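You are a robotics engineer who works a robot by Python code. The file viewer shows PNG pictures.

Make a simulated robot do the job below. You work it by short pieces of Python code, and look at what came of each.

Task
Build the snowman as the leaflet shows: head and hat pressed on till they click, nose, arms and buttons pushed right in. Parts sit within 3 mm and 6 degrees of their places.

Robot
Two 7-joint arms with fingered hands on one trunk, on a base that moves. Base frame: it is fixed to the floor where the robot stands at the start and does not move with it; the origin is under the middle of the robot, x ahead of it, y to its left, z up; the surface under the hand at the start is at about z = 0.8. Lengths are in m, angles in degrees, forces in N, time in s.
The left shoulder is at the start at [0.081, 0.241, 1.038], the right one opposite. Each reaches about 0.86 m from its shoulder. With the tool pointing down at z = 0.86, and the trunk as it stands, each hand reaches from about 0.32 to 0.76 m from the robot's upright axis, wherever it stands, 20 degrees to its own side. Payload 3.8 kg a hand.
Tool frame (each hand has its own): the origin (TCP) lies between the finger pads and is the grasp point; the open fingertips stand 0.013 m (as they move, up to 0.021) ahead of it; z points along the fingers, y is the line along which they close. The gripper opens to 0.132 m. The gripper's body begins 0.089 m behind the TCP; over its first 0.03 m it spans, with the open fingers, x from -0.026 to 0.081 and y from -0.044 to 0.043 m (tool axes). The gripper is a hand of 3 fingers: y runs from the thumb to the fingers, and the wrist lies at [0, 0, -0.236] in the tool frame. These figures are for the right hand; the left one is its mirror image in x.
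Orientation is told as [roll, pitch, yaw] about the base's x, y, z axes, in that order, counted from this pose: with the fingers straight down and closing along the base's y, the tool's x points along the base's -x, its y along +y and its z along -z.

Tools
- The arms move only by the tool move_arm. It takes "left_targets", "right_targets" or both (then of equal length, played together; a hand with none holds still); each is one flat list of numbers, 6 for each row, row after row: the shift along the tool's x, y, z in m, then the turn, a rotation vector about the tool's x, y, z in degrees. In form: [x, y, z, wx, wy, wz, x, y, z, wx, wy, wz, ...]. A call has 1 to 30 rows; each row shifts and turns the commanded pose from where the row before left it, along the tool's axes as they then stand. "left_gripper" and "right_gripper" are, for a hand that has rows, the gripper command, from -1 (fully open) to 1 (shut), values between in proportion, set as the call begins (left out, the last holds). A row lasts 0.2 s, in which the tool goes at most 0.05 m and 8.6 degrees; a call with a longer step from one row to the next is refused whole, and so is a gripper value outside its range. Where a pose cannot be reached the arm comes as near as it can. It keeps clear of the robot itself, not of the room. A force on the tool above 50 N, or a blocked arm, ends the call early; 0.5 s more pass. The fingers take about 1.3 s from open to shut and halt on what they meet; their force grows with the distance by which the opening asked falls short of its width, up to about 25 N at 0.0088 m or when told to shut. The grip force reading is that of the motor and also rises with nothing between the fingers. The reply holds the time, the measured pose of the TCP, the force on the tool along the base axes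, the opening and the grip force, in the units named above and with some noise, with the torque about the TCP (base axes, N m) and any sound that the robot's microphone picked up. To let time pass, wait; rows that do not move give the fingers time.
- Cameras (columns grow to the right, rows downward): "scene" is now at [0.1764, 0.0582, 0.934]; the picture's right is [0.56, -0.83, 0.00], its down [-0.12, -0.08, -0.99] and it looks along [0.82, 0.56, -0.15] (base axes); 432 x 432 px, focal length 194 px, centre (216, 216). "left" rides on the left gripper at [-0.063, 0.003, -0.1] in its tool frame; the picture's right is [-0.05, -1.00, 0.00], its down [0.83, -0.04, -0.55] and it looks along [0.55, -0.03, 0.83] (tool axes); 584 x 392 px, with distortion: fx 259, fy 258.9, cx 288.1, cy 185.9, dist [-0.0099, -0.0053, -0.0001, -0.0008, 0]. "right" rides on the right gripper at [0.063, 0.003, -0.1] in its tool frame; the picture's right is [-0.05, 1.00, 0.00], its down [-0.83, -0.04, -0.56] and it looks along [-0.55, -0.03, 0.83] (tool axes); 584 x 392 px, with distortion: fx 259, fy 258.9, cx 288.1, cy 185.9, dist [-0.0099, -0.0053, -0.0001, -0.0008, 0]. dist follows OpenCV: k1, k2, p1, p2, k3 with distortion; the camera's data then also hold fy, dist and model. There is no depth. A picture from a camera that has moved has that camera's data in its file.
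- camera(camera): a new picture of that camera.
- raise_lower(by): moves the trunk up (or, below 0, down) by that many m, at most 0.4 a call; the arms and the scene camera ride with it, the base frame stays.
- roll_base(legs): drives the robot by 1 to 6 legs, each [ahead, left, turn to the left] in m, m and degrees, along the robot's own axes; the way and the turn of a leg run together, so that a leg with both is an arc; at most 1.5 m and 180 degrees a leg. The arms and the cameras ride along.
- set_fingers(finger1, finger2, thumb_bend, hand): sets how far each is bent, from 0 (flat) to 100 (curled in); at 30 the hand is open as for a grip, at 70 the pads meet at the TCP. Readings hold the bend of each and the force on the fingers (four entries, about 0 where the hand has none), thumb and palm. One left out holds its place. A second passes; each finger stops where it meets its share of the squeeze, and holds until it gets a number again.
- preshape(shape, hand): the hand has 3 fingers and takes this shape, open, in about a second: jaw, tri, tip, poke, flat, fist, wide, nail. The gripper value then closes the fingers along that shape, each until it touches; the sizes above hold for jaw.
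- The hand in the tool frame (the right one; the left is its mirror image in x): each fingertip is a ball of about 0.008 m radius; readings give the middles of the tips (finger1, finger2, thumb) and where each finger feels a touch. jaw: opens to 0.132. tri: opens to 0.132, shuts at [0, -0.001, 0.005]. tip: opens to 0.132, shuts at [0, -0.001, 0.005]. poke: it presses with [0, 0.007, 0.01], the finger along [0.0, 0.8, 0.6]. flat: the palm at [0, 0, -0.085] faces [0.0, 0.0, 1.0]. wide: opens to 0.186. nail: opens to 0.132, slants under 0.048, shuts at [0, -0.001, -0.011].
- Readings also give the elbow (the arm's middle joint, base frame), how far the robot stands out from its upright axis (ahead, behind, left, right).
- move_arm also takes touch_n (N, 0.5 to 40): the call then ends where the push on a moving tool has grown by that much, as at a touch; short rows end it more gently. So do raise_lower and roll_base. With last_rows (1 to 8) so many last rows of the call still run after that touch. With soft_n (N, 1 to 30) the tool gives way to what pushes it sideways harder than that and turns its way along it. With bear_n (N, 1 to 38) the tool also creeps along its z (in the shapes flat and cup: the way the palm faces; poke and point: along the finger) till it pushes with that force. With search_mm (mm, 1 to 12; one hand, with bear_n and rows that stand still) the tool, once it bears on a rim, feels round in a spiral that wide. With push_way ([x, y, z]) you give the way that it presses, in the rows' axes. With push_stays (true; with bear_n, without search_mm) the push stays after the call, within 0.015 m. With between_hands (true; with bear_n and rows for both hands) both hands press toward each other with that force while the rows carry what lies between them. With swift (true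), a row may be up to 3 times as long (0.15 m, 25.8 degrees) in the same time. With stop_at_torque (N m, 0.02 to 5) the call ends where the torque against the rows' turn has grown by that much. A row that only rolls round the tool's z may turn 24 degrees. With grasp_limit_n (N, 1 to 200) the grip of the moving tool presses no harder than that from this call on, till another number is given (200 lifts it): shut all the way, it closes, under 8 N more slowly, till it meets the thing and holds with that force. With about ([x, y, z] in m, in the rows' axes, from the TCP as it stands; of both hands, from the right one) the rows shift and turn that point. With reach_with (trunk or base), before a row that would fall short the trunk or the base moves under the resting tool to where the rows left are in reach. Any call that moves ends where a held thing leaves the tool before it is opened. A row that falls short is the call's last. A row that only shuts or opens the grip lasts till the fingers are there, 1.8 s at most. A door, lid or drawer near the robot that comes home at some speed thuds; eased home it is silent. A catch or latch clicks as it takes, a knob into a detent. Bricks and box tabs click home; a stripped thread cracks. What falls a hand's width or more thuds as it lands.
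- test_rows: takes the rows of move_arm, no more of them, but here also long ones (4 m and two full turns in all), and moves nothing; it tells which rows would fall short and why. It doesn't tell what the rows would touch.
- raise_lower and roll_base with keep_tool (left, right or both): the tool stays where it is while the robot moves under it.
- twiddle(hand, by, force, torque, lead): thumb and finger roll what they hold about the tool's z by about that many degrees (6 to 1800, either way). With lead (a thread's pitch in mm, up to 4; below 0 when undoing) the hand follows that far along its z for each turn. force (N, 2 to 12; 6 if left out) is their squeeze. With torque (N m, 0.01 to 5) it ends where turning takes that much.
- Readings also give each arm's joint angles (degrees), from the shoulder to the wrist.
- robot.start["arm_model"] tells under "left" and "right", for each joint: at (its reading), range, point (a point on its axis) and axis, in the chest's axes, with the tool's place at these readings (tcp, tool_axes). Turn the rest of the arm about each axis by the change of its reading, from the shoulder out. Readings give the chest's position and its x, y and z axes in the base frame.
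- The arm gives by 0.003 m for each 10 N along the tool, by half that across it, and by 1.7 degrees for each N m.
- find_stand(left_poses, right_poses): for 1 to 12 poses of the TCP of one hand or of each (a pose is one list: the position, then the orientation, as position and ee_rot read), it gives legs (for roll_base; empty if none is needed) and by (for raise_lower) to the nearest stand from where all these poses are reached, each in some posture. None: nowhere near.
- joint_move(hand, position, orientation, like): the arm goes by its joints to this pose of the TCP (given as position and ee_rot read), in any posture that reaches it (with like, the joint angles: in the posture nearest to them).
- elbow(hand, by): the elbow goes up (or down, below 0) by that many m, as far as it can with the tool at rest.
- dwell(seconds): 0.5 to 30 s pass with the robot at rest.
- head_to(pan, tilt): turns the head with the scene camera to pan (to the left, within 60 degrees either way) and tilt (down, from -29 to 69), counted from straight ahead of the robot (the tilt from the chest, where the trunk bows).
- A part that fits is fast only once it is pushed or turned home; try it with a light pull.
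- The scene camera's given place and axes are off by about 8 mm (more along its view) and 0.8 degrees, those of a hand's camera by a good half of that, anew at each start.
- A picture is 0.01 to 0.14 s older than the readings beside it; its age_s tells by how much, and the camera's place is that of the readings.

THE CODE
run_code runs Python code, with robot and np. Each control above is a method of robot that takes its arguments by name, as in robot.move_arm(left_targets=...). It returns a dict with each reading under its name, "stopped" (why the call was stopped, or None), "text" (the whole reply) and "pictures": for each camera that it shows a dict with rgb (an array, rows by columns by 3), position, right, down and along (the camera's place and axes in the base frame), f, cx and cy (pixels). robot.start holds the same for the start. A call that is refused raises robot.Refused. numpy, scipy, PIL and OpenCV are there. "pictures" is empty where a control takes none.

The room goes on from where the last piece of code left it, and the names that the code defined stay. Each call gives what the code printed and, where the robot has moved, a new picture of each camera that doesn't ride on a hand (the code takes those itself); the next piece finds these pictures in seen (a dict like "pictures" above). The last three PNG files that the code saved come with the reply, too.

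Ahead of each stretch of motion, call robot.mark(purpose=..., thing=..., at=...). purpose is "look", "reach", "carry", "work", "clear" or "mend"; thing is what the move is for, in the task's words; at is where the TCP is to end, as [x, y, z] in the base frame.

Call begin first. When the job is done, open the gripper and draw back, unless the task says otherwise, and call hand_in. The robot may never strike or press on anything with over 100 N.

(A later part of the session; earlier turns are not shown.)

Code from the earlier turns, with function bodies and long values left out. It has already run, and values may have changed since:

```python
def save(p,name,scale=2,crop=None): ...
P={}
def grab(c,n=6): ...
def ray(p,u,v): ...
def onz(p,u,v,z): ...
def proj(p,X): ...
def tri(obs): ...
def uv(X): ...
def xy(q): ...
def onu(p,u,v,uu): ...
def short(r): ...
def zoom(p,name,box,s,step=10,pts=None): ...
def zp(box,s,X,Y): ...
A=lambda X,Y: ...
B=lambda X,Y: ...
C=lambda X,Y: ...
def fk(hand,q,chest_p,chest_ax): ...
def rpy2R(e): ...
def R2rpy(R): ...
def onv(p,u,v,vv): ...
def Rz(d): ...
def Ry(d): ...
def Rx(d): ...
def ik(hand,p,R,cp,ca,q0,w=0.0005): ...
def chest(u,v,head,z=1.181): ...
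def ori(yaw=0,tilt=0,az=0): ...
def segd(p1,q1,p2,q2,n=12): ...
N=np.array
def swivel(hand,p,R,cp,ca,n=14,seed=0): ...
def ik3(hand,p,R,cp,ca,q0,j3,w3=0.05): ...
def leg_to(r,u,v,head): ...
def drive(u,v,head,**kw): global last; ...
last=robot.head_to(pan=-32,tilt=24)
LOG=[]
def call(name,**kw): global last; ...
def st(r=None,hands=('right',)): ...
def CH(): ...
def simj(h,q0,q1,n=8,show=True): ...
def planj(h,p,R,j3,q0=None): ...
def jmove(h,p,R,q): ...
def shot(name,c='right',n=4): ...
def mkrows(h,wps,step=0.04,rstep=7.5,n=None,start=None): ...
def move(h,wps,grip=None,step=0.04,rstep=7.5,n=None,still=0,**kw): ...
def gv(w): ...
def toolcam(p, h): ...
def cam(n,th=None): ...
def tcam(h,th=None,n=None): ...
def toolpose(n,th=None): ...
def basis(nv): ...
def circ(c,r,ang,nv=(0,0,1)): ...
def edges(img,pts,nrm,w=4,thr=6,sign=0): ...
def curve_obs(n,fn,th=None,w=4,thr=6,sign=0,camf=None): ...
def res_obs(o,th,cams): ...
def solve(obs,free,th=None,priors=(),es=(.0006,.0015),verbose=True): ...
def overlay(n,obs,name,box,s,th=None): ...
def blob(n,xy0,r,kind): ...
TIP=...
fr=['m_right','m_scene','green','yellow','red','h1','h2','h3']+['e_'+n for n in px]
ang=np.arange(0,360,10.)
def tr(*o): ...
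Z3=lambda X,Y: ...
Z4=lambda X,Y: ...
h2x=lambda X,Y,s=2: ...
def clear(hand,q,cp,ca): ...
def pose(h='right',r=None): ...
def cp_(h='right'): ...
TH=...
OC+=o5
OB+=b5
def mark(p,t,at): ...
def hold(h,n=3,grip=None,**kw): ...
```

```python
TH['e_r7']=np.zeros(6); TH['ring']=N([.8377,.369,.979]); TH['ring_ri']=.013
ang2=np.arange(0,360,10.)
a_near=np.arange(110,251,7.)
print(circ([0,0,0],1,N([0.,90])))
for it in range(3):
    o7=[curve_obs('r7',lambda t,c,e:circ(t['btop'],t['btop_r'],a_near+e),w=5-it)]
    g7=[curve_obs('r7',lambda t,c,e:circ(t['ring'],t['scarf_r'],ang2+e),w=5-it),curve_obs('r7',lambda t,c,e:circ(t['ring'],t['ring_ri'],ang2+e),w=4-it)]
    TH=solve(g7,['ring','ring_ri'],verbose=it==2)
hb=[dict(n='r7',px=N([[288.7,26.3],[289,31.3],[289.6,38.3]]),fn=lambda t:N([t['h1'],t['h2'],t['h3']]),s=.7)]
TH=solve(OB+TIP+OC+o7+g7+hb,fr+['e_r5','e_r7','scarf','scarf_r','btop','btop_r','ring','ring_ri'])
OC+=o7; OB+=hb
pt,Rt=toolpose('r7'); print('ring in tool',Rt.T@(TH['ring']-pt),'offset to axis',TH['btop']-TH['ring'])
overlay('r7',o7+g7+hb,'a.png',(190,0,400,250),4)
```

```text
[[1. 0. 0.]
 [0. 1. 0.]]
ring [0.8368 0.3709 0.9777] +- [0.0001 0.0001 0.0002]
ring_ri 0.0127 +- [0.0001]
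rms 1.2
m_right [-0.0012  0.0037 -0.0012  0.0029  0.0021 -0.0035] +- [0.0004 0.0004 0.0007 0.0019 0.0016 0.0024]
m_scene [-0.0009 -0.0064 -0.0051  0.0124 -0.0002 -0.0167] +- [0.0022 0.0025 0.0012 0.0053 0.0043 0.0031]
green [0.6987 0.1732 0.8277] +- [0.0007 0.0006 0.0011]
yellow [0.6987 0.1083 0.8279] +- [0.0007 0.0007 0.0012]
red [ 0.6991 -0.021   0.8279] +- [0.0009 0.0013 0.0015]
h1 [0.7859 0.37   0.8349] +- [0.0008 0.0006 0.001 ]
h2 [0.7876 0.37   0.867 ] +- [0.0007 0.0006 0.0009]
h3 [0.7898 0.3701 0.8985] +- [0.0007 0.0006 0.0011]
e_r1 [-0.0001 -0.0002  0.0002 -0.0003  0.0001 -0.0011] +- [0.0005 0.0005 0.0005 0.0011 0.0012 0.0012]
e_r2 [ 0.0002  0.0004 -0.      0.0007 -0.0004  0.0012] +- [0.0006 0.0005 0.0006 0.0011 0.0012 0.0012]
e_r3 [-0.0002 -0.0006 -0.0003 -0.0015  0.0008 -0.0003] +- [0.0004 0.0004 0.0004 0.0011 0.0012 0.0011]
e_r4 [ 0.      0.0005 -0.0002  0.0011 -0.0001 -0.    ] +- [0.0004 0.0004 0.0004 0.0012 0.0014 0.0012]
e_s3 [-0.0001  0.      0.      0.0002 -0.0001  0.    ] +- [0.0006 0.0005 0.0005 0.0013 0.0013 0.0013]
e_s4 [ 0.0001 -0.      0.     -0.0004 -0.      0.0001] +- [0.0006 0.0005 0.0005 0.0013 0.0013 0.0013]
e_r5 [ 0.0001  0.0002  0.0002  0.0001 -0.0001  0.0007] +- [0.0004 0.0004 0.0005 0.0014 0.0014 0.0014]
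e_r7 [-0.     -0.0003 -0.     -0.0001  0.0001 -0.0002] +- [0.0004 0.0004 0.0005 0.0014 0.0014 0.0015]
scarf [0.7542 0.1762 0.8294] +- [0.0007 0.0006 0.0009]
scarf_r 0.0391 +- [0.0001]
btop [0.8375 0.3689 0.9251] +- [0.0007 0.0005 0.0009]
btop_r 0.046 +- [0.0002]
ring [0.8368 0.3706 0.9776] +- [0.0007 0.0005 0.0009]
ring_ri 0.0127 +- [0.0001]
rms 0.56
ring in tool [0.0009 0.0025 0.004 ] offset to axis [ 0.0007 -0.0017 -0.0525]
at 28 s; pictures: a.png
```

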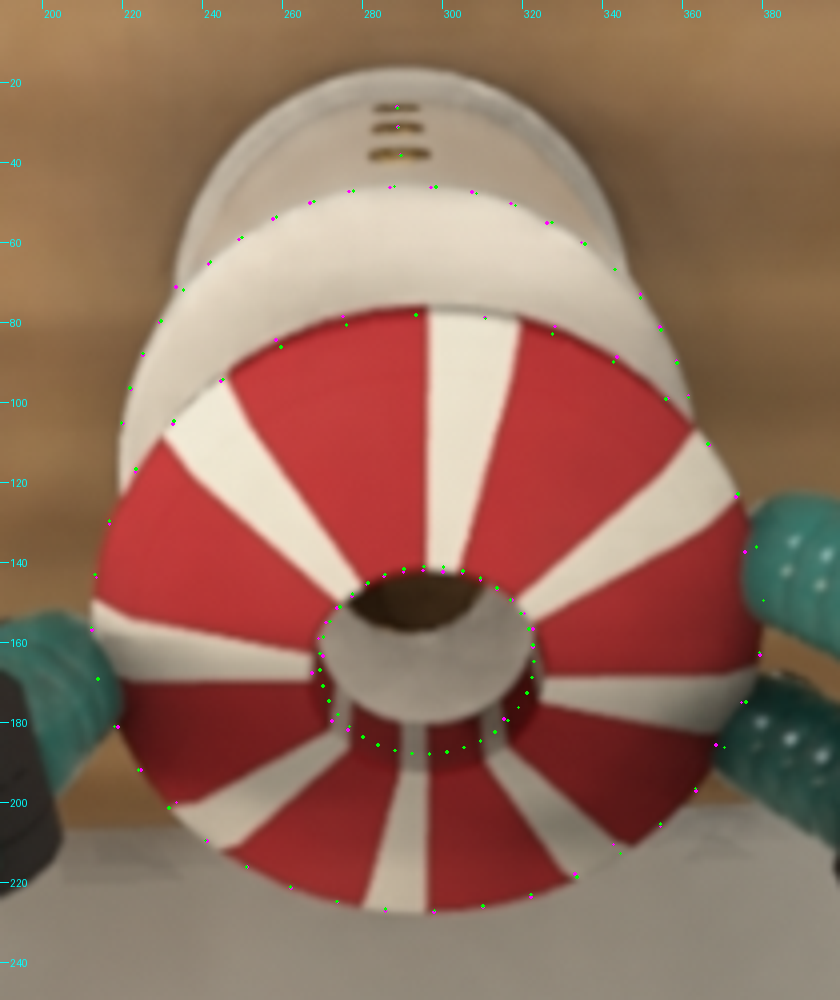

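```python
tx,ty=0.8375+0.0009,0.3689-0.0025
move('right',[([tx,ty,.966],None)],step=0.008); p,R=cp_()
move('right',[([tx,ty,.960],None),([tx,ty,.936],None)],step=0.005,touch_n=2.0); st(); cp_()
zoom(shot('s7','scene'),'b.png',(130,150,240,270),8)
```

```text
[ move_arm ] right_touch : [[0.0105, 0.0387, 0.005], [-0.0099, 0.0377, 0.0047], [0.0015, -0.0374, 0.0039]]
   [ move_arm ] right joints allow a turn about the tool's z of : [230.0, -120.0]
right by camera [0.8378 0.3661 0.9669] z [ 0.0087  0.0037 -1.    ] y [-0.0045  1.      0.0037]
STOPPED move_arm : stopped in row 7 (right hand): the force on the tool changed by as much as was asked; the commanded pose now lies on the row's line, as far along as the tool got
   [ move_arm ] right_touch : [[0.0103, 0.0386, 0.0052], [-0.0101, 0.0374, 0.0044], [0.002, -0.0379, 0.0043]]
   [ move_arm ] right joints allow a turn about the tool's z of : [230.0, -120.0]
   [ move_arm ] stopped in row 7 (right hand) : the force on the tool changed by as much as was asked; the commanded pose now lies on the row's line, as far along as the tool got
t 30.5 base [0.2096 0.4439] 12.2 chest z 1.1815 stops 1
right tcp [0.8387 0.3677 0.9459] z [ 0.01   0.004 -1.   ] y [-0.005  1.     0.003] F [0.8 0.1 0.3] Tq [-0.01 -0.01  0.  ]
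   q [99.7, 44.2, -96.6, 58.9, 108.9, -76.5, -46.3] elbow [0.607 0.184 1.24 ] clr 0.097 shelf
   w 0.0692 gf 10.0 jaw bend [48.0, 48.0, 50.0] ff [5.0, 4.8, 0.1, 0.0, 9.1, 0.1] tips [[0.0127, 0.0429, 0.0043], [-0.0122, 0.044, 0.005], [0.0, -0.0424, 0.0046]]
right by camera [0.8365 0.3665 0.9441] z [ 0.0092  0.0044 -0.9999] y [-0.0039  1.      0.0044]
at 31 s; pictures: scene, b.png
```

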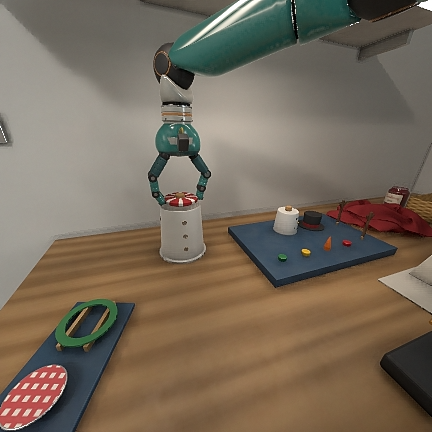

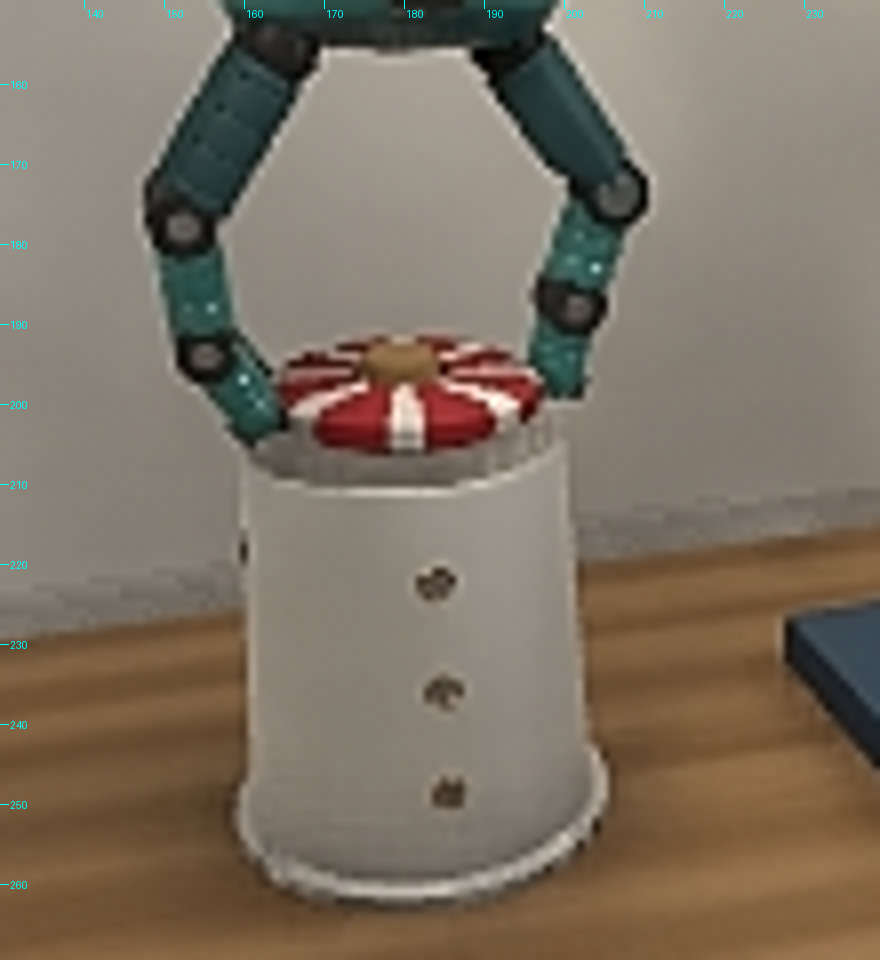

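```python
def call(name,**kw):
    global last
    r=getattr(robot,name)(**kw); LOG.append((name,kw,{k:v for k,v in r.items() if k!='pictures'})); last=r
    if r['stopped']: print('STOPPED',name,':',r['stopped'][:200])
    for k in r:
        if k not in robot.start and k not in ('pictures','stops so far') and not k.startswith('stopped in') and 'joints allow' not in k: print('   [',name,']',k,':',r[k])
    return r
move('right',[([.8377,.3665,.937],None)],step=0.0025,touch_n=4.0); st(); cp_()
save(shot('r8'),'a.png',2)
```

```text
[ move_arm ] right_touch : [[0.0107, 0.0393, 0.0055], [-0.0092, 0.0381, 0.005], [0.0019, -0.0372, 0.0038]]
t 31.4 base [0.2096 0.4439] 12.2 chest z 1.1815 stops 1
right tcp [0.8385 0.3659 0.9386] z [ 0.007  0.004 -1.   ] y [-0.004  1.     0.003] F [-0.7  0.7  1.3] Tq [ 0.05 -0.01  0.03]
   q [99.1, 43.9, -96.5, 58.4, 108.7, -76.2, -46.6] elbow [0.605 0.183 1.235] clr 0.102 shelf
   w 0.0692 gf 10.0 jaw bend [48.0, 48.0, 50.0] ff [5.9, 4.7, 0.0, 0.0, 8.6, 0.1] tips [[0.0127, 0.0429, 0.0043], [-0.0122, 0.044, 0.005], [0.0, -0.0424, 0.0046]]
right by camera [0.8376 0.3653 0.9394] z [ 0.0079  0.0023 -1.    ] y [-0.0068  1.      0.0022]
at 31 s; pictures: scene, a.png
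```

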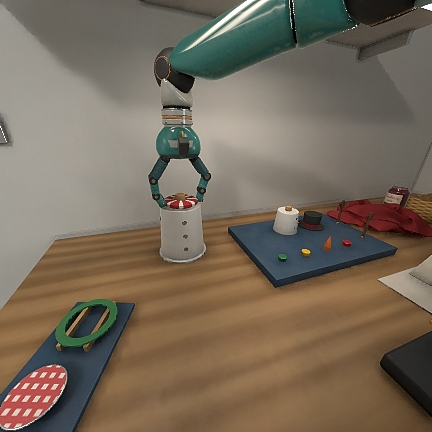

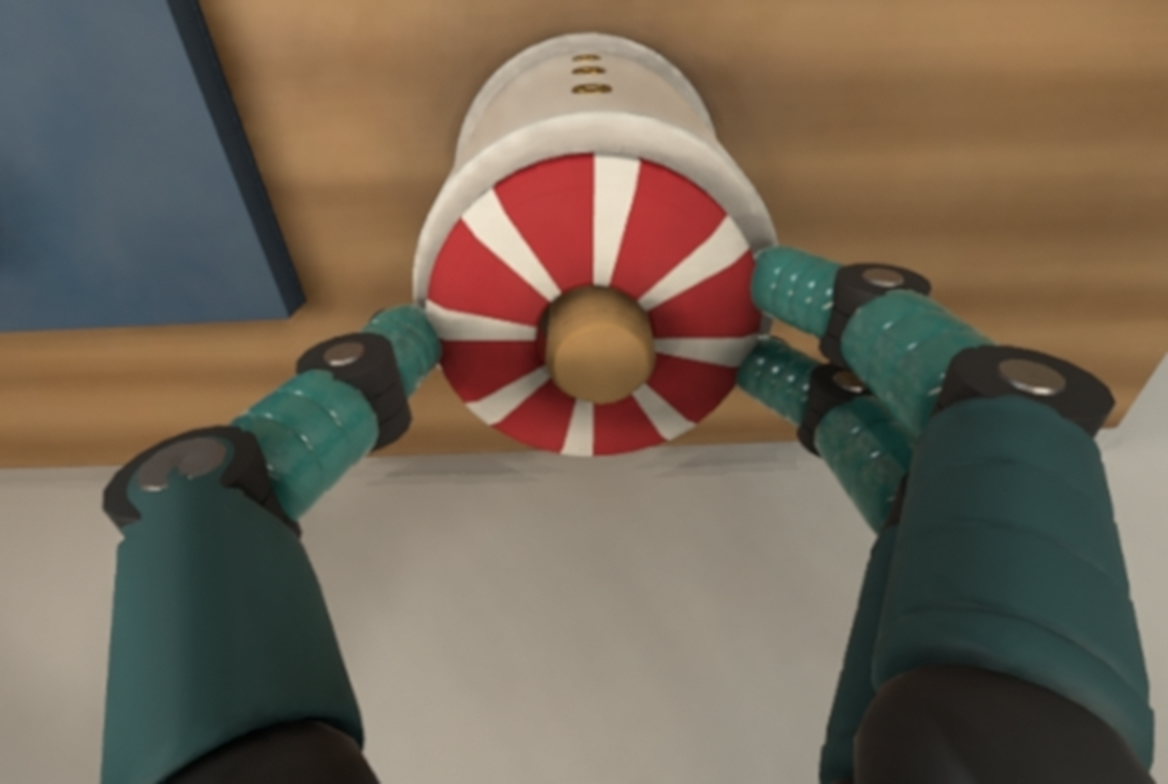

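```python
TH['htop']=N([.8153,.0769,.883]); TH['htop_r']=.029; TH['hbot_r']=.035
for it in range(3):
    oh=[curve_obs(n,lambda t,c,e:circ(t['htop'],t['htop_r'],ang+e),w=3 if n[0]=='r' else 2) for n in ['r1','r2','s3','s4']]+[curve_obs('r4',lambda t,c,e:circ(t['htop'],t['htop_r'],np.arange(-20,150,10.)+e),w=4)]
    oh+=[curve_obs(n,lambda t,c,e,a=a:circ([t['htop'][0],t['htop'][1],.8205],t['hbot_r'],a+e),w=3) for n,a in [('r4',np.arange(80,190,10.)),('r1',np.arange(90,220,10.)),('r2',np.arange(70,190,10.))]]
    TH=solve(oh,['htop','htop_r','hbot_r'],verbose=it==2)
def oncone(n,px,c,z0,r0,z1,r1):
    o,d=ray(cam(n),*px); ts=np.linspace(0.03,1,20000); X=o+ts[:,None]*d
    f=np.hypot(X[:,0]-c[0],X[:,1]-c[1])-(r0+(r1-r0)*(X[:,2]-z0)/(z1-z0))
    i=np.argmax(f<0) if (f<0).any() else np.argmin(f); x=X[i]
    return round(np.degrees(np.arctan2(x[1]-c[1],x[0]-c[0]))%360,1),round(x[2],4)
hc=lambda n,px: oncone(n,px,TH['htop'],.82,TH['hbot_r'],TH['htop'][2],TH['htop_r'])
S4=lambda X,Y: zp((240,190),9,X,Y)
print('eye',hc('s3',A(582,287)),hc('s4',S4(511,261)),hc('r3',Z3(378,447)),hc('r1',C(620,468)))
print('nose',hc('s3',A(601,316)),hc('scene',zp((90,160),6,832,343)))
print('eyes s0',hc('scene',zp((90,160),6,813,320)),hc('scene',zp((90,160),6,848,317)))
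print('mouth',hc('s3',A(563,363)),hc('s3',A(581,372)),hc('r3',Z3(433,402)))
overlay('r4',oh,'a.png',(20,130,260,260),5)
```

```text
htop [0.8185 0.074  0.8824] +- [0.0004 0.0003 0.0004]
htop_r 0.0282 +- [0.0002]
hbot_r 0.0316 +- [0.0004]
rms 0.46
eye (np.float64(197.8), np.float64(0.8677)) (np.float64(197.4), np.float64(0.8669)) (np.float64(209.7), np.float64(0.8618)) (np.float64(203.3), np.float64(0.8639))
nose (np.float64(224.2), np.float64(0.8533)) (np.float64(220.7), np.float64(0.8553))
eyes s0 (np.float64(199.0), np.float64(0.8679)) (np.float64(245.9), np.float64(0.8684))
mouth (np.float64(188.8), np.float64(0.8409)) (np.float64(204.9), np.float64(0.8357)) (np.float64(194.7), np.float64(0.8378))
at 31 s; pictures: a.png
```

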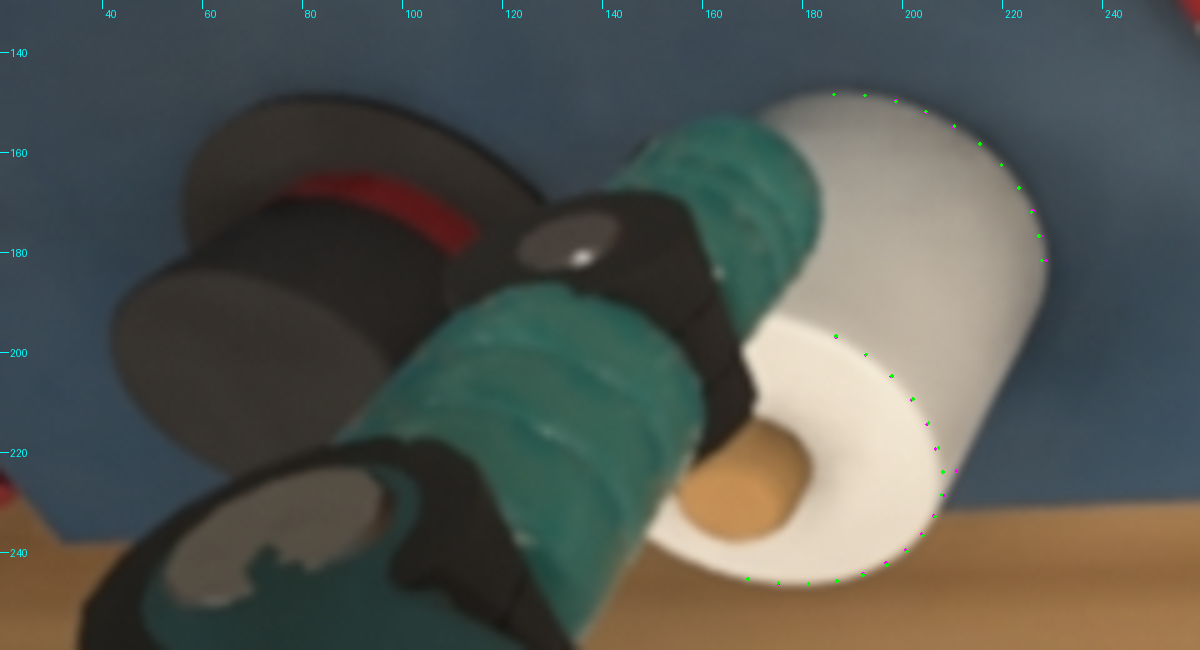

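```python
mark('clear','the scarf',[.8376,.3653,.985])
hold('right',2,grip=gv(.095)); st()
mark('reach','the head',[.8185,.074,.858])
move('right',[([.836,.363,.975],None),([.81,.27,.99],ori(14)),([.81,.12,.96],ori(36)),([.8185,.074,.925],ori(42))],step=0.033); st(); cp_()
save(shot('r9'),'a.png',2); zoom(shot('s8','scene'),'b.png',(130,150,350,270),6)
```

```text
[ move_arm ] left_mean force : [0.15, -0.19, -0.13]
   [ move_arm ] right_mean force : [-0.24, 0.04, 0.31]
t 32.9 base [0.2096 0.4439] 12.2 chest z 1.1815 stops 1
right tcp [0.8394 0.3661 0.9395] z [ 0.007  0.004 -1.   ] y [-0.002  1.     0.003] F [ 0.6  0.1 -0.3] Tq [ 0.02 -0.01  0.01]
   q [99.0, 44.0, -96.6, 58.4, 108.6, -76.1, -46.6] elbow [0.605 0.183 1.235] clr 0.103 shelf
   w 0.0928 gf 0.0 jaw bend [41.0, 42.0, 42.0] ff [0.0, 0.1, 0.0, 0.0, 0.1, 0.1] tips [[0.012, 0.0564, 0.0048], [-0.0121, 0.0548, 0.0053], [-0.0006, -0.056, 0.0036]]
t 35.6 base [0.2097 0.4439] 12.2 chest z 1.1815 stops 1
right tcp [0.8179 0.0795 0.9252] z [-0.01   0.005 -1.   ] y [-0.666  0.745  0.01 ] F [ 0.1 -0.2  0.2] Tq [-0.03  0.01  0.  ]
   q [87.5, 75.3, -94.0, 65.9, 108.1, -74.6, -113.9] elbow [0.537 0.016 1.235] clr 0.107 leafTop
   w 0.0928 gf 0.0 jaw bend [41.0, 42.0, 42.0] ff [0.0, 0.1, 0.0, 0.0, 0.0, 0.0] tips [[0.012, 0.0564, 0.0048], [-0.0121, 0.0548, 0.0053], [-0.0006, -0.056, 0.0036]]
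right by camera [0.8179 0.0766 0.9242] z [-0.0066  0.0028 -1.    ] y [-0.6653  0.7466  0.0064]
at 36 s; pictures: scene, a.png, b.png
```

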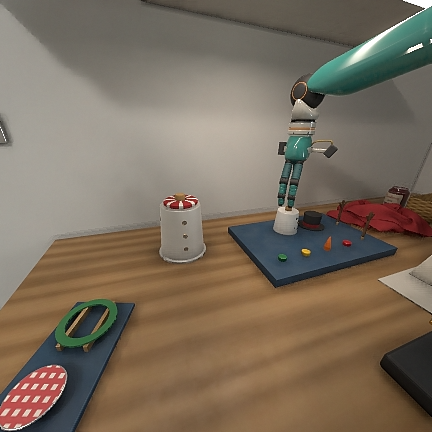

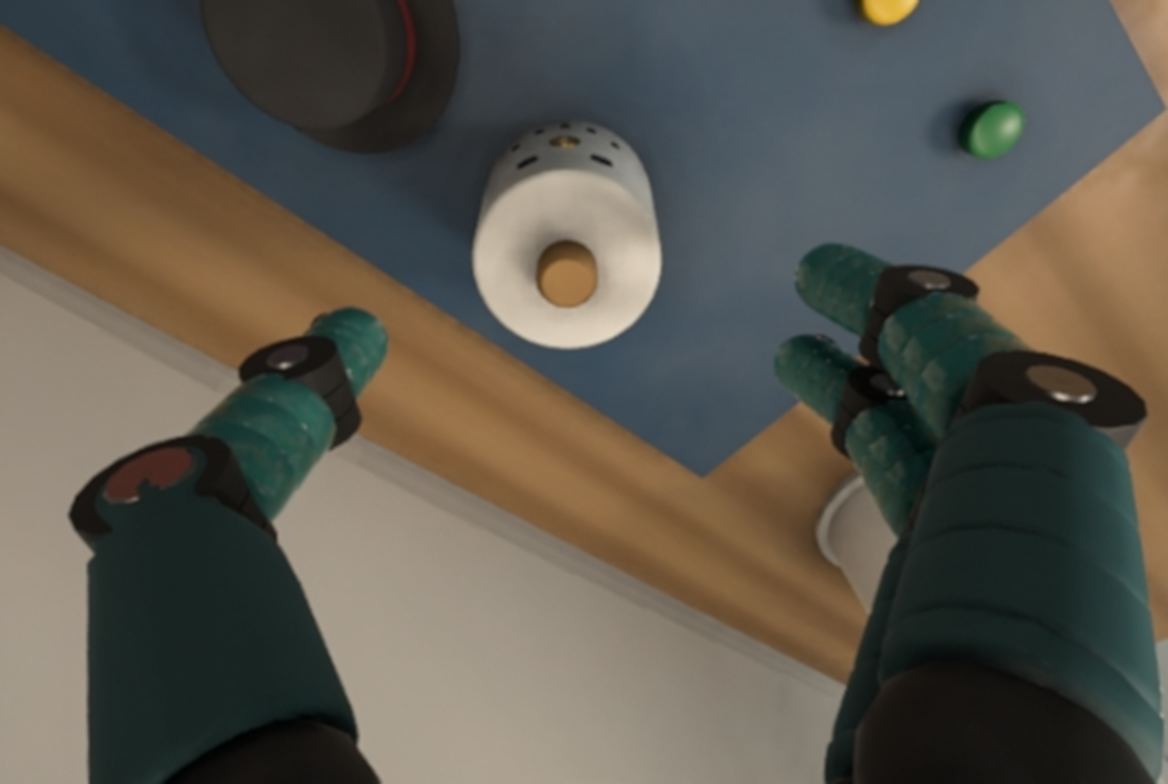

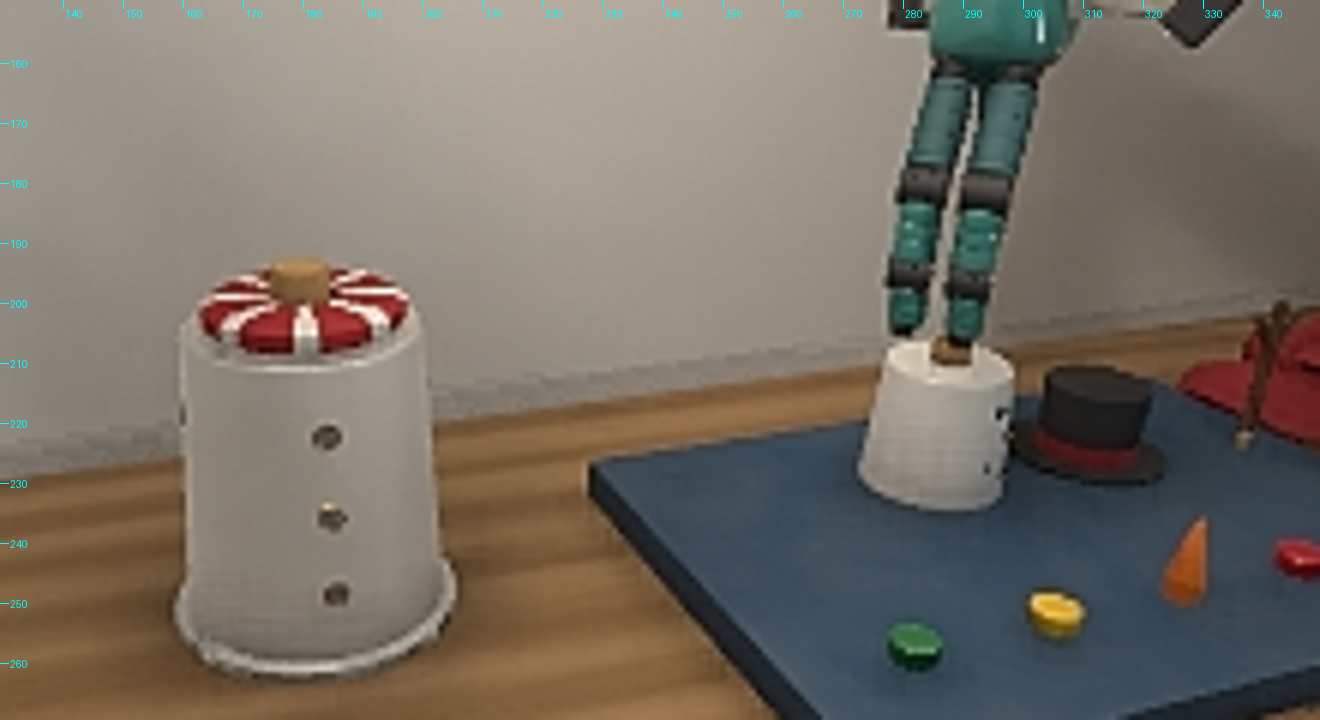

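```python
TH['e_r9']=np.zeros(6)
b9=[dict(n='r9',px=blob('r9',(496.5,64.5),24,'green'),fn=lambda t:t['green'],s=.6)]
TH['padBL']=N([.8879,.2235,.8204]); 
pc=[dict(n=n,px=N(p),fn=lambda t:t['padBL'],s=.8) for n,p in [('r3',Z3(926,576)),('r4',Z4(1038,680)),('r5',h2x(703,570)),('r9',h2x(704,477))]]
for it in range(2):
    o9=[curve_obs('r9',lambda t,c,e:circ(t['htop'],t['htop_r'],ang+e),w=6-3*it),curve_obs('r9',lambda t,c,e:circ([t['htop'][0],t['htop'][1],.8205],t['hbot_r'],np.arange(170,275,8.)+e),w=5-2*it)]
    ALL=OB+TIP+OC+oh+o9+b9+pc
    FR=fr+['e_r5','e_r7','e_r9','scarf','scarf_r','btop','btop_r','htop','htop_r','hbot_r','padBL']
    TH=solve(ALL,FR,verbose=it==1)
zoom(P['r9'],'a.png',(230,50,340,180),8)
overlay('r9',ALL,'b.png',(100,0,584,250),3)
```

```text
m_right [-0.0012  0.0039 -0.0012  0.0034  0.0019 -0.0042] +- [0.0004 0.0004 0.0006 0.0019 0.0014 0.0021]
m_scene [-0.0005 -0.0073 -0.0054  0.0095 -0.0008 -0.0163] +- [0.002  0.002  0.0012 0.004  0.0039 0.0026]
green [0.6989 0.1728 0.8269] +- [0.0006 0.0006 0.0007]
yellow [0.6989 0.1078 0.8271] +- [0.0006 0.0007 0.0009]
red [ 0.6995 -0.0219  0.827 ] +- [0.0007 0.0011 0.0011]
h1 [0.7861 0.37   0.8342] +- [0.0007 0.0005 0.0009]
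h2 [0.7879 0.37   0.8664] +- [0.0007 0.0005 0.0008]
h3 [0.7901 0.3701 0.898 ] +- [0.0007 0.0005 0.001 ]
e_r1 [-0.0001 -0.0002  0.0003 -0.0002  0.0001 -0.0012] +- [0.0005 0.0005 0.0005 0.0011 0.0011 0.0011]
e_r2 [ 0.0002  0.0004 -0.      0.0009 -0.0002  0.0015] +- [0.0006 0.0005 0.0005 0.001  0.0012 0.0011]
e_r3 [-0.0002 -0.0006 -0.0004 -0.0014  0.0008 -0.0004] +- [0.0004 0.0004 0.0004 0.0011 0.0012 0.0011]
e_r4 [ 0.0002  0.0002 -0.0006  0.001  -0.     -0.0001] +- [0.0004 0.0004 0.0004 0.0012 0.0013 0.0011]
e_s3 [-0.0001  0.      0.0001  0.     -0.0001 -0.0001] +- [0.0006 0.0005 0.0005 0.0013 0.0013 0.0013]
e_s4 [ 0.0001 -0.      0.     -0.0003  0.      0.0002] +- [0.0006 0.0005 0.0005 0.0013 0.0013 0.0013]
e_r5 [ 0.0002 -0.     -0.0001  0.     -0.0001  0.0006] +- [0.0004 0.0004 0.0004 0.0014 0.0014 0.0014]
e_r7 [ 0.     -0.0002 -0.0001 -0.0001 -0.0002 -0.0002] +- [0.0004 0.0004 0.0005 0.0014 0.0014 0.0015]
e_r9 [-0.0002  0.0004  0.001  -0.     -0.0004  0.0001] +- [0.0005 0.0005 0.0005 0.0014 0.0014 0.0014]
scarf [0.7544 0.1759 0.8289] +- [0.0006 0.0005 0.0007]
scarf_r 0.0391 +- [0.0001]
btop [0.8378 0.369  0.9246] +- [0.0006 0.0005 0.0008]
btop_r 0.046 +- [0.0002]
htop [0.8194 0.0735 0.8813] +- [0.0006 0.0005 0.0005]
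htop_r 0.0281 +- [0.0001]
hbot_r 0.0322 +- [0.0003]
padBL [0.8877 0.2236 0.8204] +- [0.0012 0.0008 0.0012]
rms 0.51
at 36 s; pictures: a.png, b.png
```

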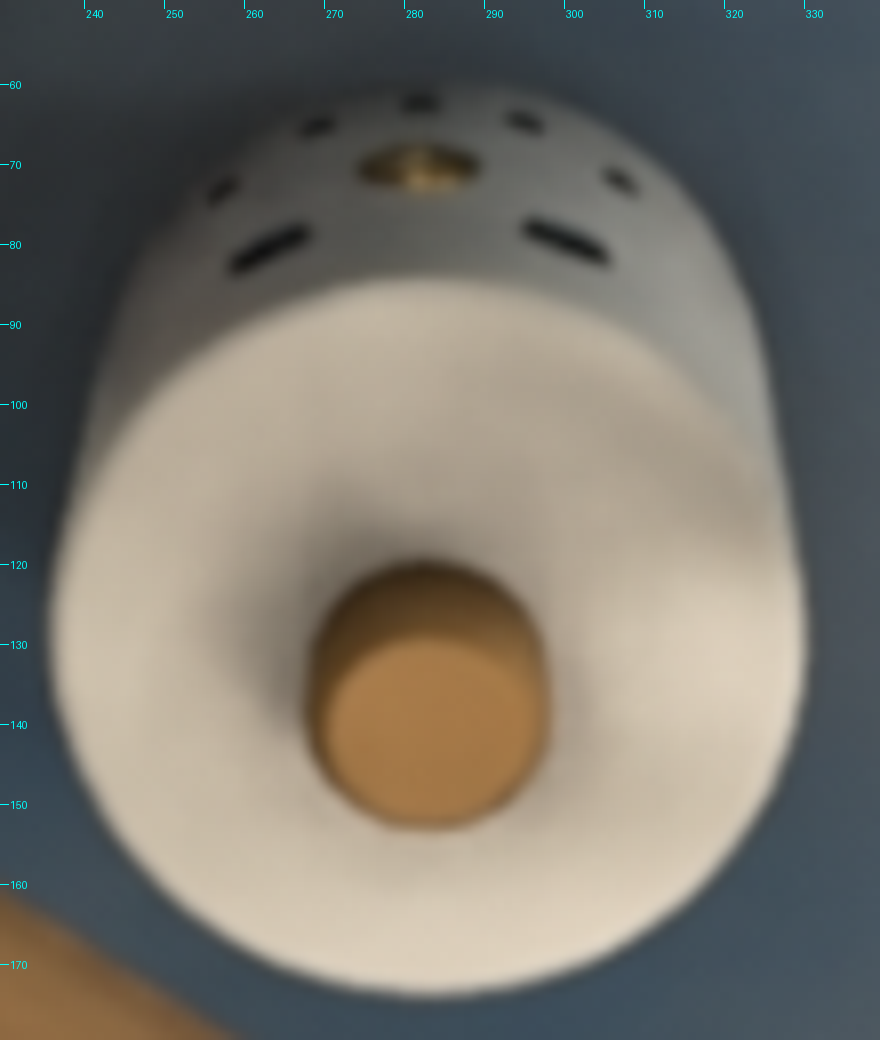

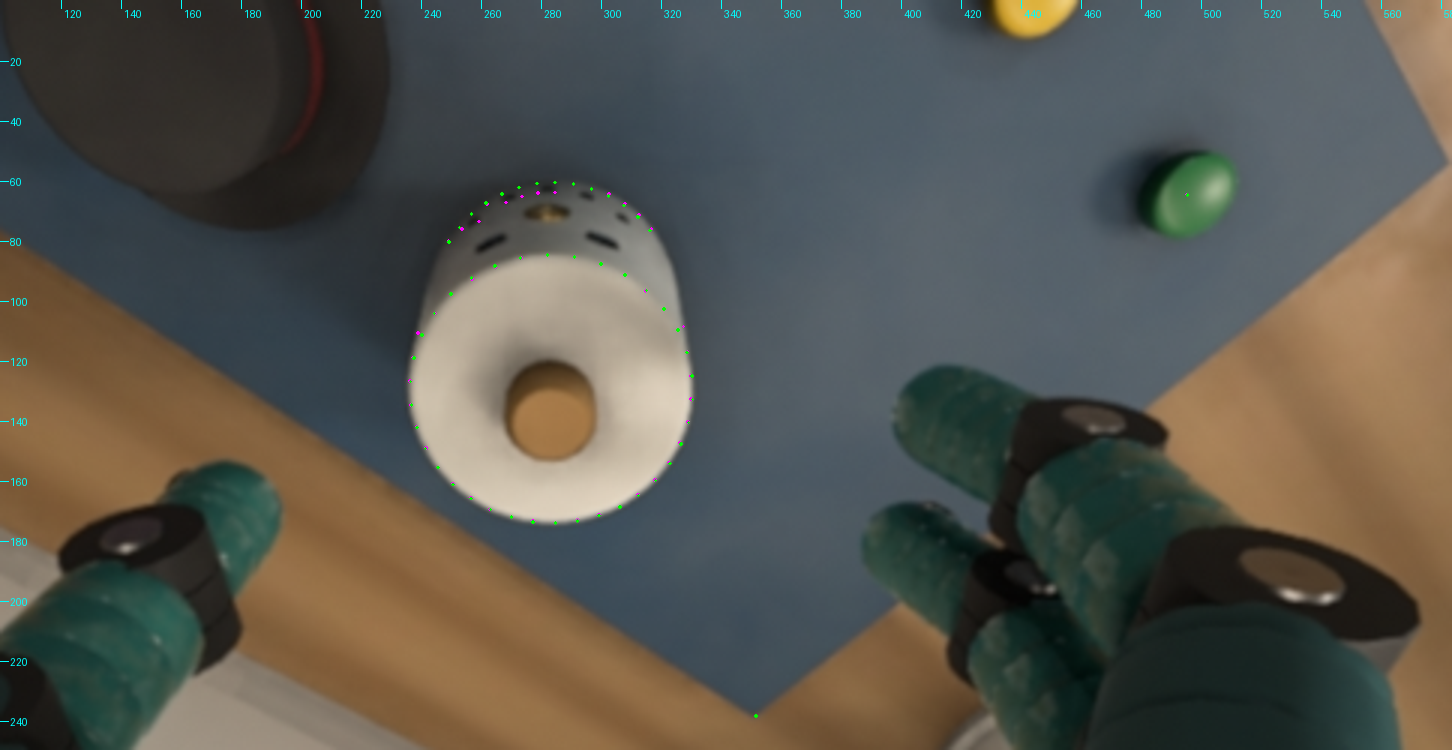

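```python
Z9=lambda X,Y: zp((230,50),8,X,Y)
print('nose',hc('r9',Z9(419,168)),'eyes',hc('r9',Z9(270,249)),hc('r9',Z9(567,241)),'mouth',hc('r9',Z9(420,103)))
print('body facing',[np.degrees(np.arctan2(*(TH[k]-TH['btop'])[1::-1]))%360 for k in ('h1','h2','h3')])
hx,hy=TH['htop'][:2]
move('right',[([hx,hy,.895],ori(42)),([hx,hy,.862],ori(42))],step=0.016,grip=gv(.085)); st(); p,R=cp_()
```

```text
nose (np.float64(220.9), np.float64(0.8505)) eyes (np.float64(243.3), np.float64(0.8639)) (np.float64(198.6), np.float64(0.8647)) mouth (np.float64(221.3), np.float64(0.827))
body facing [np.float64(178.84245994333), np.float64(178.8471836172849), np.float64(178.66637333082144)]
t 36.9 base [0.2097 0.4439] 12.2 chest z 1.1818 stops 1
right tcp [0.8203 0.0731 0.862 ] z [ 0.005 -0.    -1.   ] y [-0.67   0.742 -0.003] F [ 0.7 -0.3  0.9] Tq [0.02 0.02 0.07]
   q [81.6, 71.6, -95.8, 62.6, 108.4, -66.9, -115.8] elbow [0.546 0.022 1.205] clr 0.075 leafTop
   w 0.0848 gf 0.1 jaw bend [45.0, 44.0, 44.0] ff [0.0, 0.0, 0.0, 0.0, 0.0, 0.0] tips [[0.0115, 0.0497, 0.0051], [-0.0121, 0.0505, 0.0061], [0.0, -0.0514, 0.0043]]
right by camera [0.82   0.072  0.8621] z [ 0.0036 -0.0022 -1.    ] y [-0.6705  0.7419 -0.004 ]
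at 37 s; pictures: scene
```

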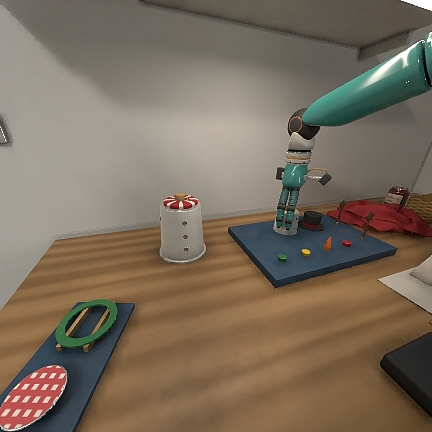

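```python
hold('right',1,grip=1,grasp_limit_n=22); st()
if last['right_grip_force']<15: hold('right',2,grip=1); st()
cp_(); save(shot('r10'),'a.png',2)
```

```text
[ move_arm ] left_mean force : [0.04, 0.06, 0.1]
   [ move_arm ] right_mean force : [-0.11, -0.04, -0.02]
   [ move_arm ] right_touch : [[0.0096, 0.0266, 0.0049], [-0.0101, 0.0269, 0.0049], [0.0003, -0.0314, 0.0036]]
t 38.9 base [0.2096 0.4439] 12.2 chest z 1.1818 stops 1
right tcp [0.8202 0.0729 0.862 ] z [ 0.005 -0.    -1.   ] y [-0.67   0.742 -0.003] F [-0.6  0.8 -0.1] Tq [ 0.02  0.   -0.01]
   q [81.6, 71.6, -95.8, 62.7, 108.4, -66.8, -115.7] elbow [0.546 0.022 1.205] clr 0.075 leafTop
   w 0.0521 gf 21.9 jaw bend [55.0, 55.0, 53.0] ff [9.7, 10.1, 0.0, 0.0, 19.7, 0.0] tips [[0.0126, 0.0329, 0.0047], [-0.0122, 0.0322, 0.0051], [-0.0003, -0.0368, 0.0036]]
right by camera [0.8198 0.0719 0.8622] z [ 0.0039 -0.0023 -1.    ] y [-0.6702  0.7421 -0.0043]
at 39 s; pictures: scene, a.png
```

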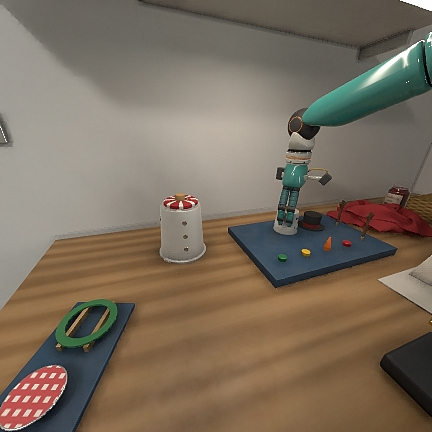

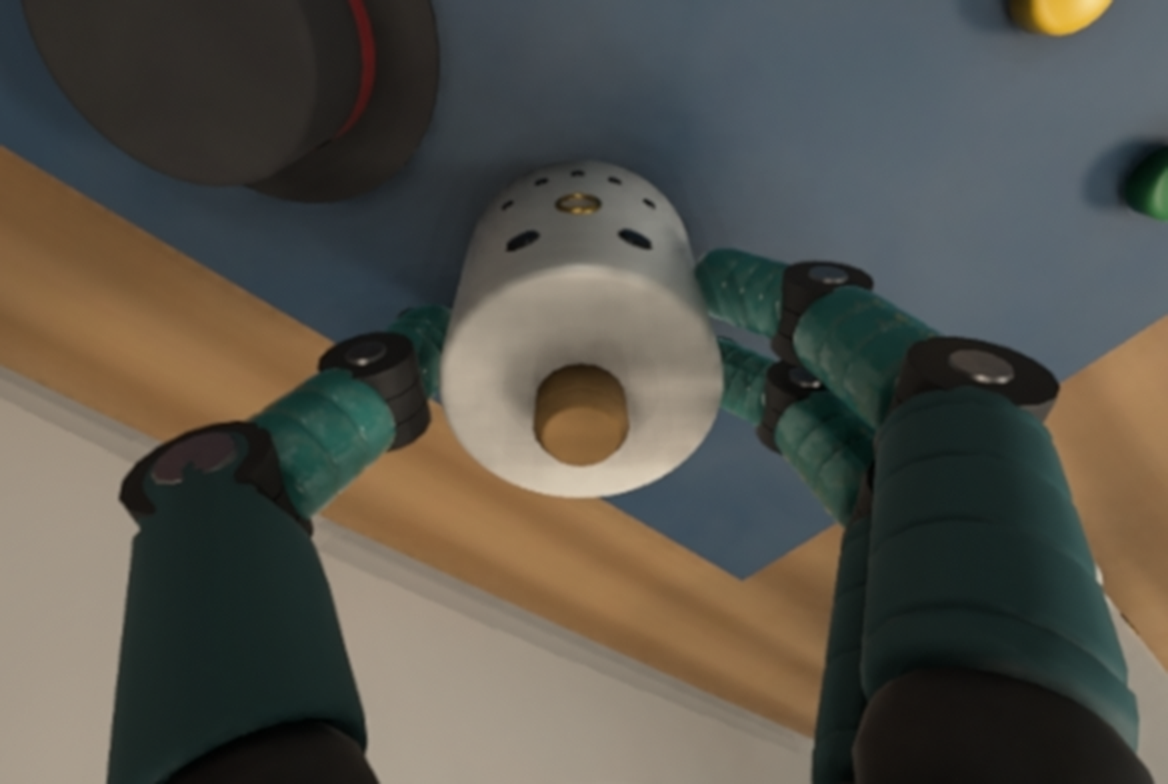

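```python
bx,by=TH['btop'][:2]
mark('carry','the head',[bx,by,.98])
move('right',[([.8198,.074,.90],None),([.82,.14,.975],ori(30)),([.828,.27,1.008],ori(10)),([bx,by,1.004],ori(0))],step=0.028); st(); cp_()
save(shot('r11'),'a.png',2); zoom(shot('s9','scene'),'b.png',(130,130,240,270),7)
```

```text
[ move_arm ] right_touch : [[0.0102, 0.027, 0.0046], [-0.0092, 0.0268, 0.005], [0.0002, -0.0314, 0.0038]]
t 42.2 base [0.2096 0.4439] 12.2 chest z 1.1812 stops 1
right tcp [0.8386 0.3703 1.0039] z [ 0.    -0.005 -1.   ] y [-0.003  1.    -0.005] F [ 0.3  0.3 -0.5] Tq [-0.02 -0.01 -0.04]
   q [104.2, 44.6, -94.2, 56.6, 110.0, -83.7, -47.1] elbow [0.603 0.19  1.264] clr 0.05 shelf
   w 0.0521 gf 22.0 jaw bend [56.0, 55.0, 53.0] ff [10.5, 10.9, 0.1, 0.1, 20.9, 0.0] tips [[0.0126, 0.0329, 0.0047], [-0.0122, 0.0322, 0.0051], [-0.0003, -0.0368, 0.0036]]
right by camera [0.8373 0.368  1.0043] z [ 0.0005 -0.0059 -1.    ] y [-0.0047  1.     -0.0059]
at 42 s; pictures: scene, a.png, b.png
```

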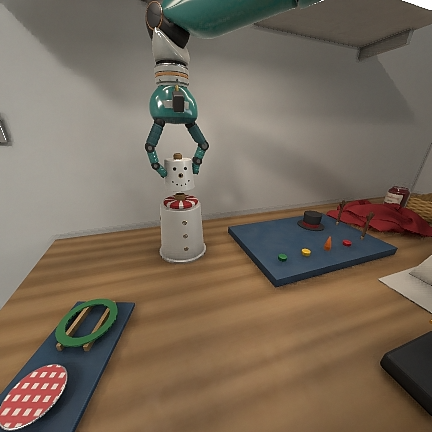

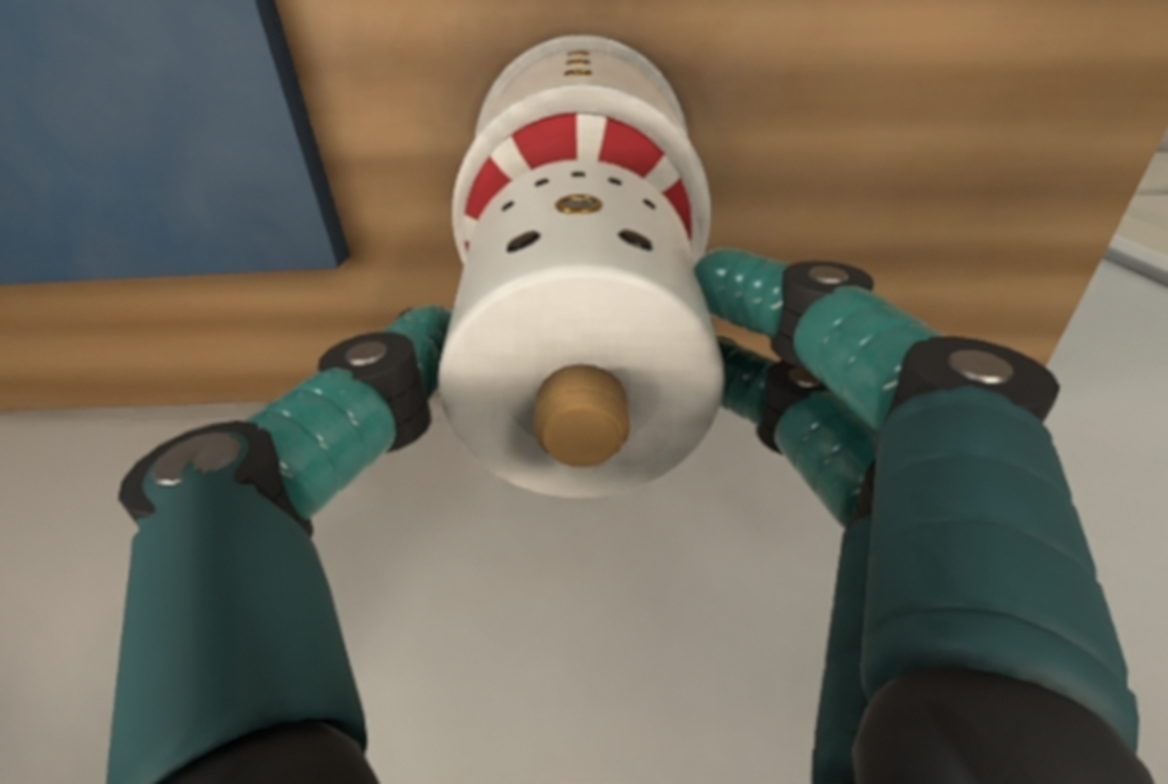

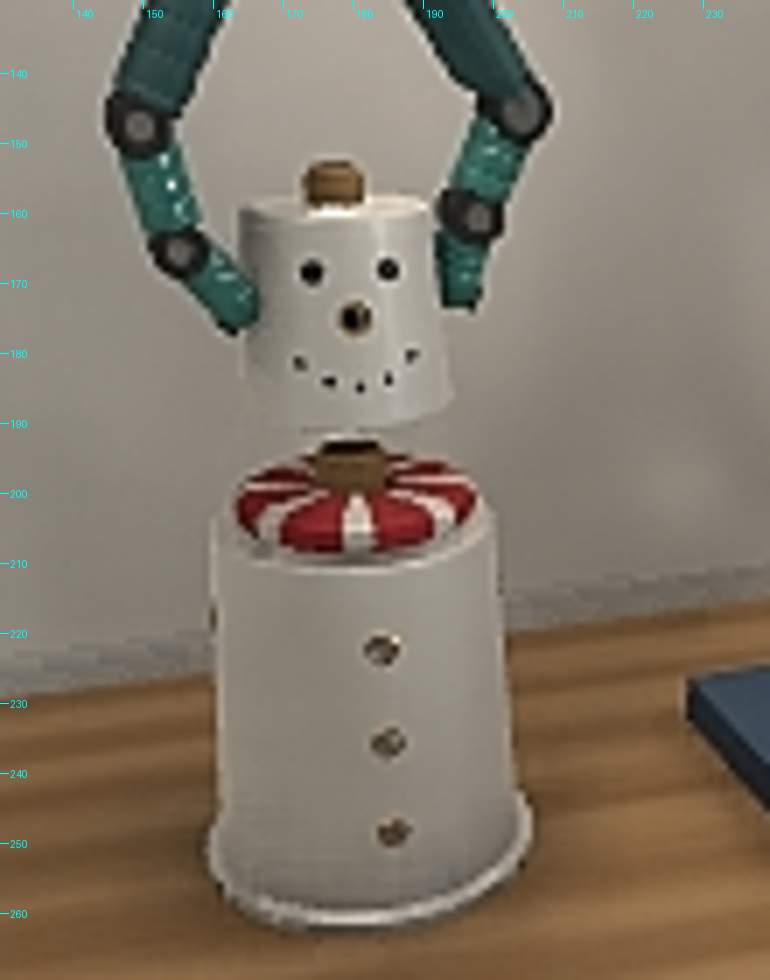

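```python
TH['e_r11']=np.zeros(6)
pt,Rt=toolpose('r11')
TH['hh']=N([.8373,.3675,1.0235]); TH['hb']=N([.8373,.3675,.9625]); TH['b2']=TH['btop'][:2].copy()
for it in range(3):
    g=[curve_obs('r11',lambda t,c,e:circ(t['hh'],t['htop_r'],ang+e),w=6-2*it),
       curve_obs('r11',lambda t,c,e:circ([*t['hb'][:2],t['hh'][2]-.061],t['hbot_r'],np.arange(125,236,5.)+e),w=5-it),
       curve_obs('r11',lambda t,c,e:circ([*t['b2'],t['btop'][2]],t['btop_r'],np.arange(110,251,7.)+e),w=4-it)]
    TH=solve(g,['hh','hb','b2'],verbose=it==2)
print('head top in tool',Rt.T@(TH['hh']-pt),'bottom',Rt.T@(N([*TH['hb'][:2],TH['hh'][2]-.061])-pt))
zh=TH['hh'][2]
hc2=lambda px: oncone('r11',px,TH['hh'],zh-.061,TH['hbot_r'],zh,TH['htop_r'])
print([hc2(h2x(*p)) for p in [(578,204),(523,241),(636,240),(578,174)]])
overlay('r11',g,'a.png',(190,0,400,270),4)
```

```text
hh [0.8384 0.3674 1.0239] +- [0.0001 0.0001 0.0002]
hb [0.8372 0.3671 0.9625] +- [0.0001 0.0002 0.    ]
b2 [0.837  0.3677] +- [0.0001 0.0002]
rms 0.53
head top in tool [-0.0011 -0.0007 -0.0197] bottom [ 0.0001 -0.0007  0.0413]
[(np.float64(178.7), np.float64(0.9935)), (np.float64(200.5), np.float64(1.0079)), (np.float64(155.6), np.float64(1.0077)), (np.float64(178.9), np.float64(0.9718))]
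at 42 s; pictures: a.png
```

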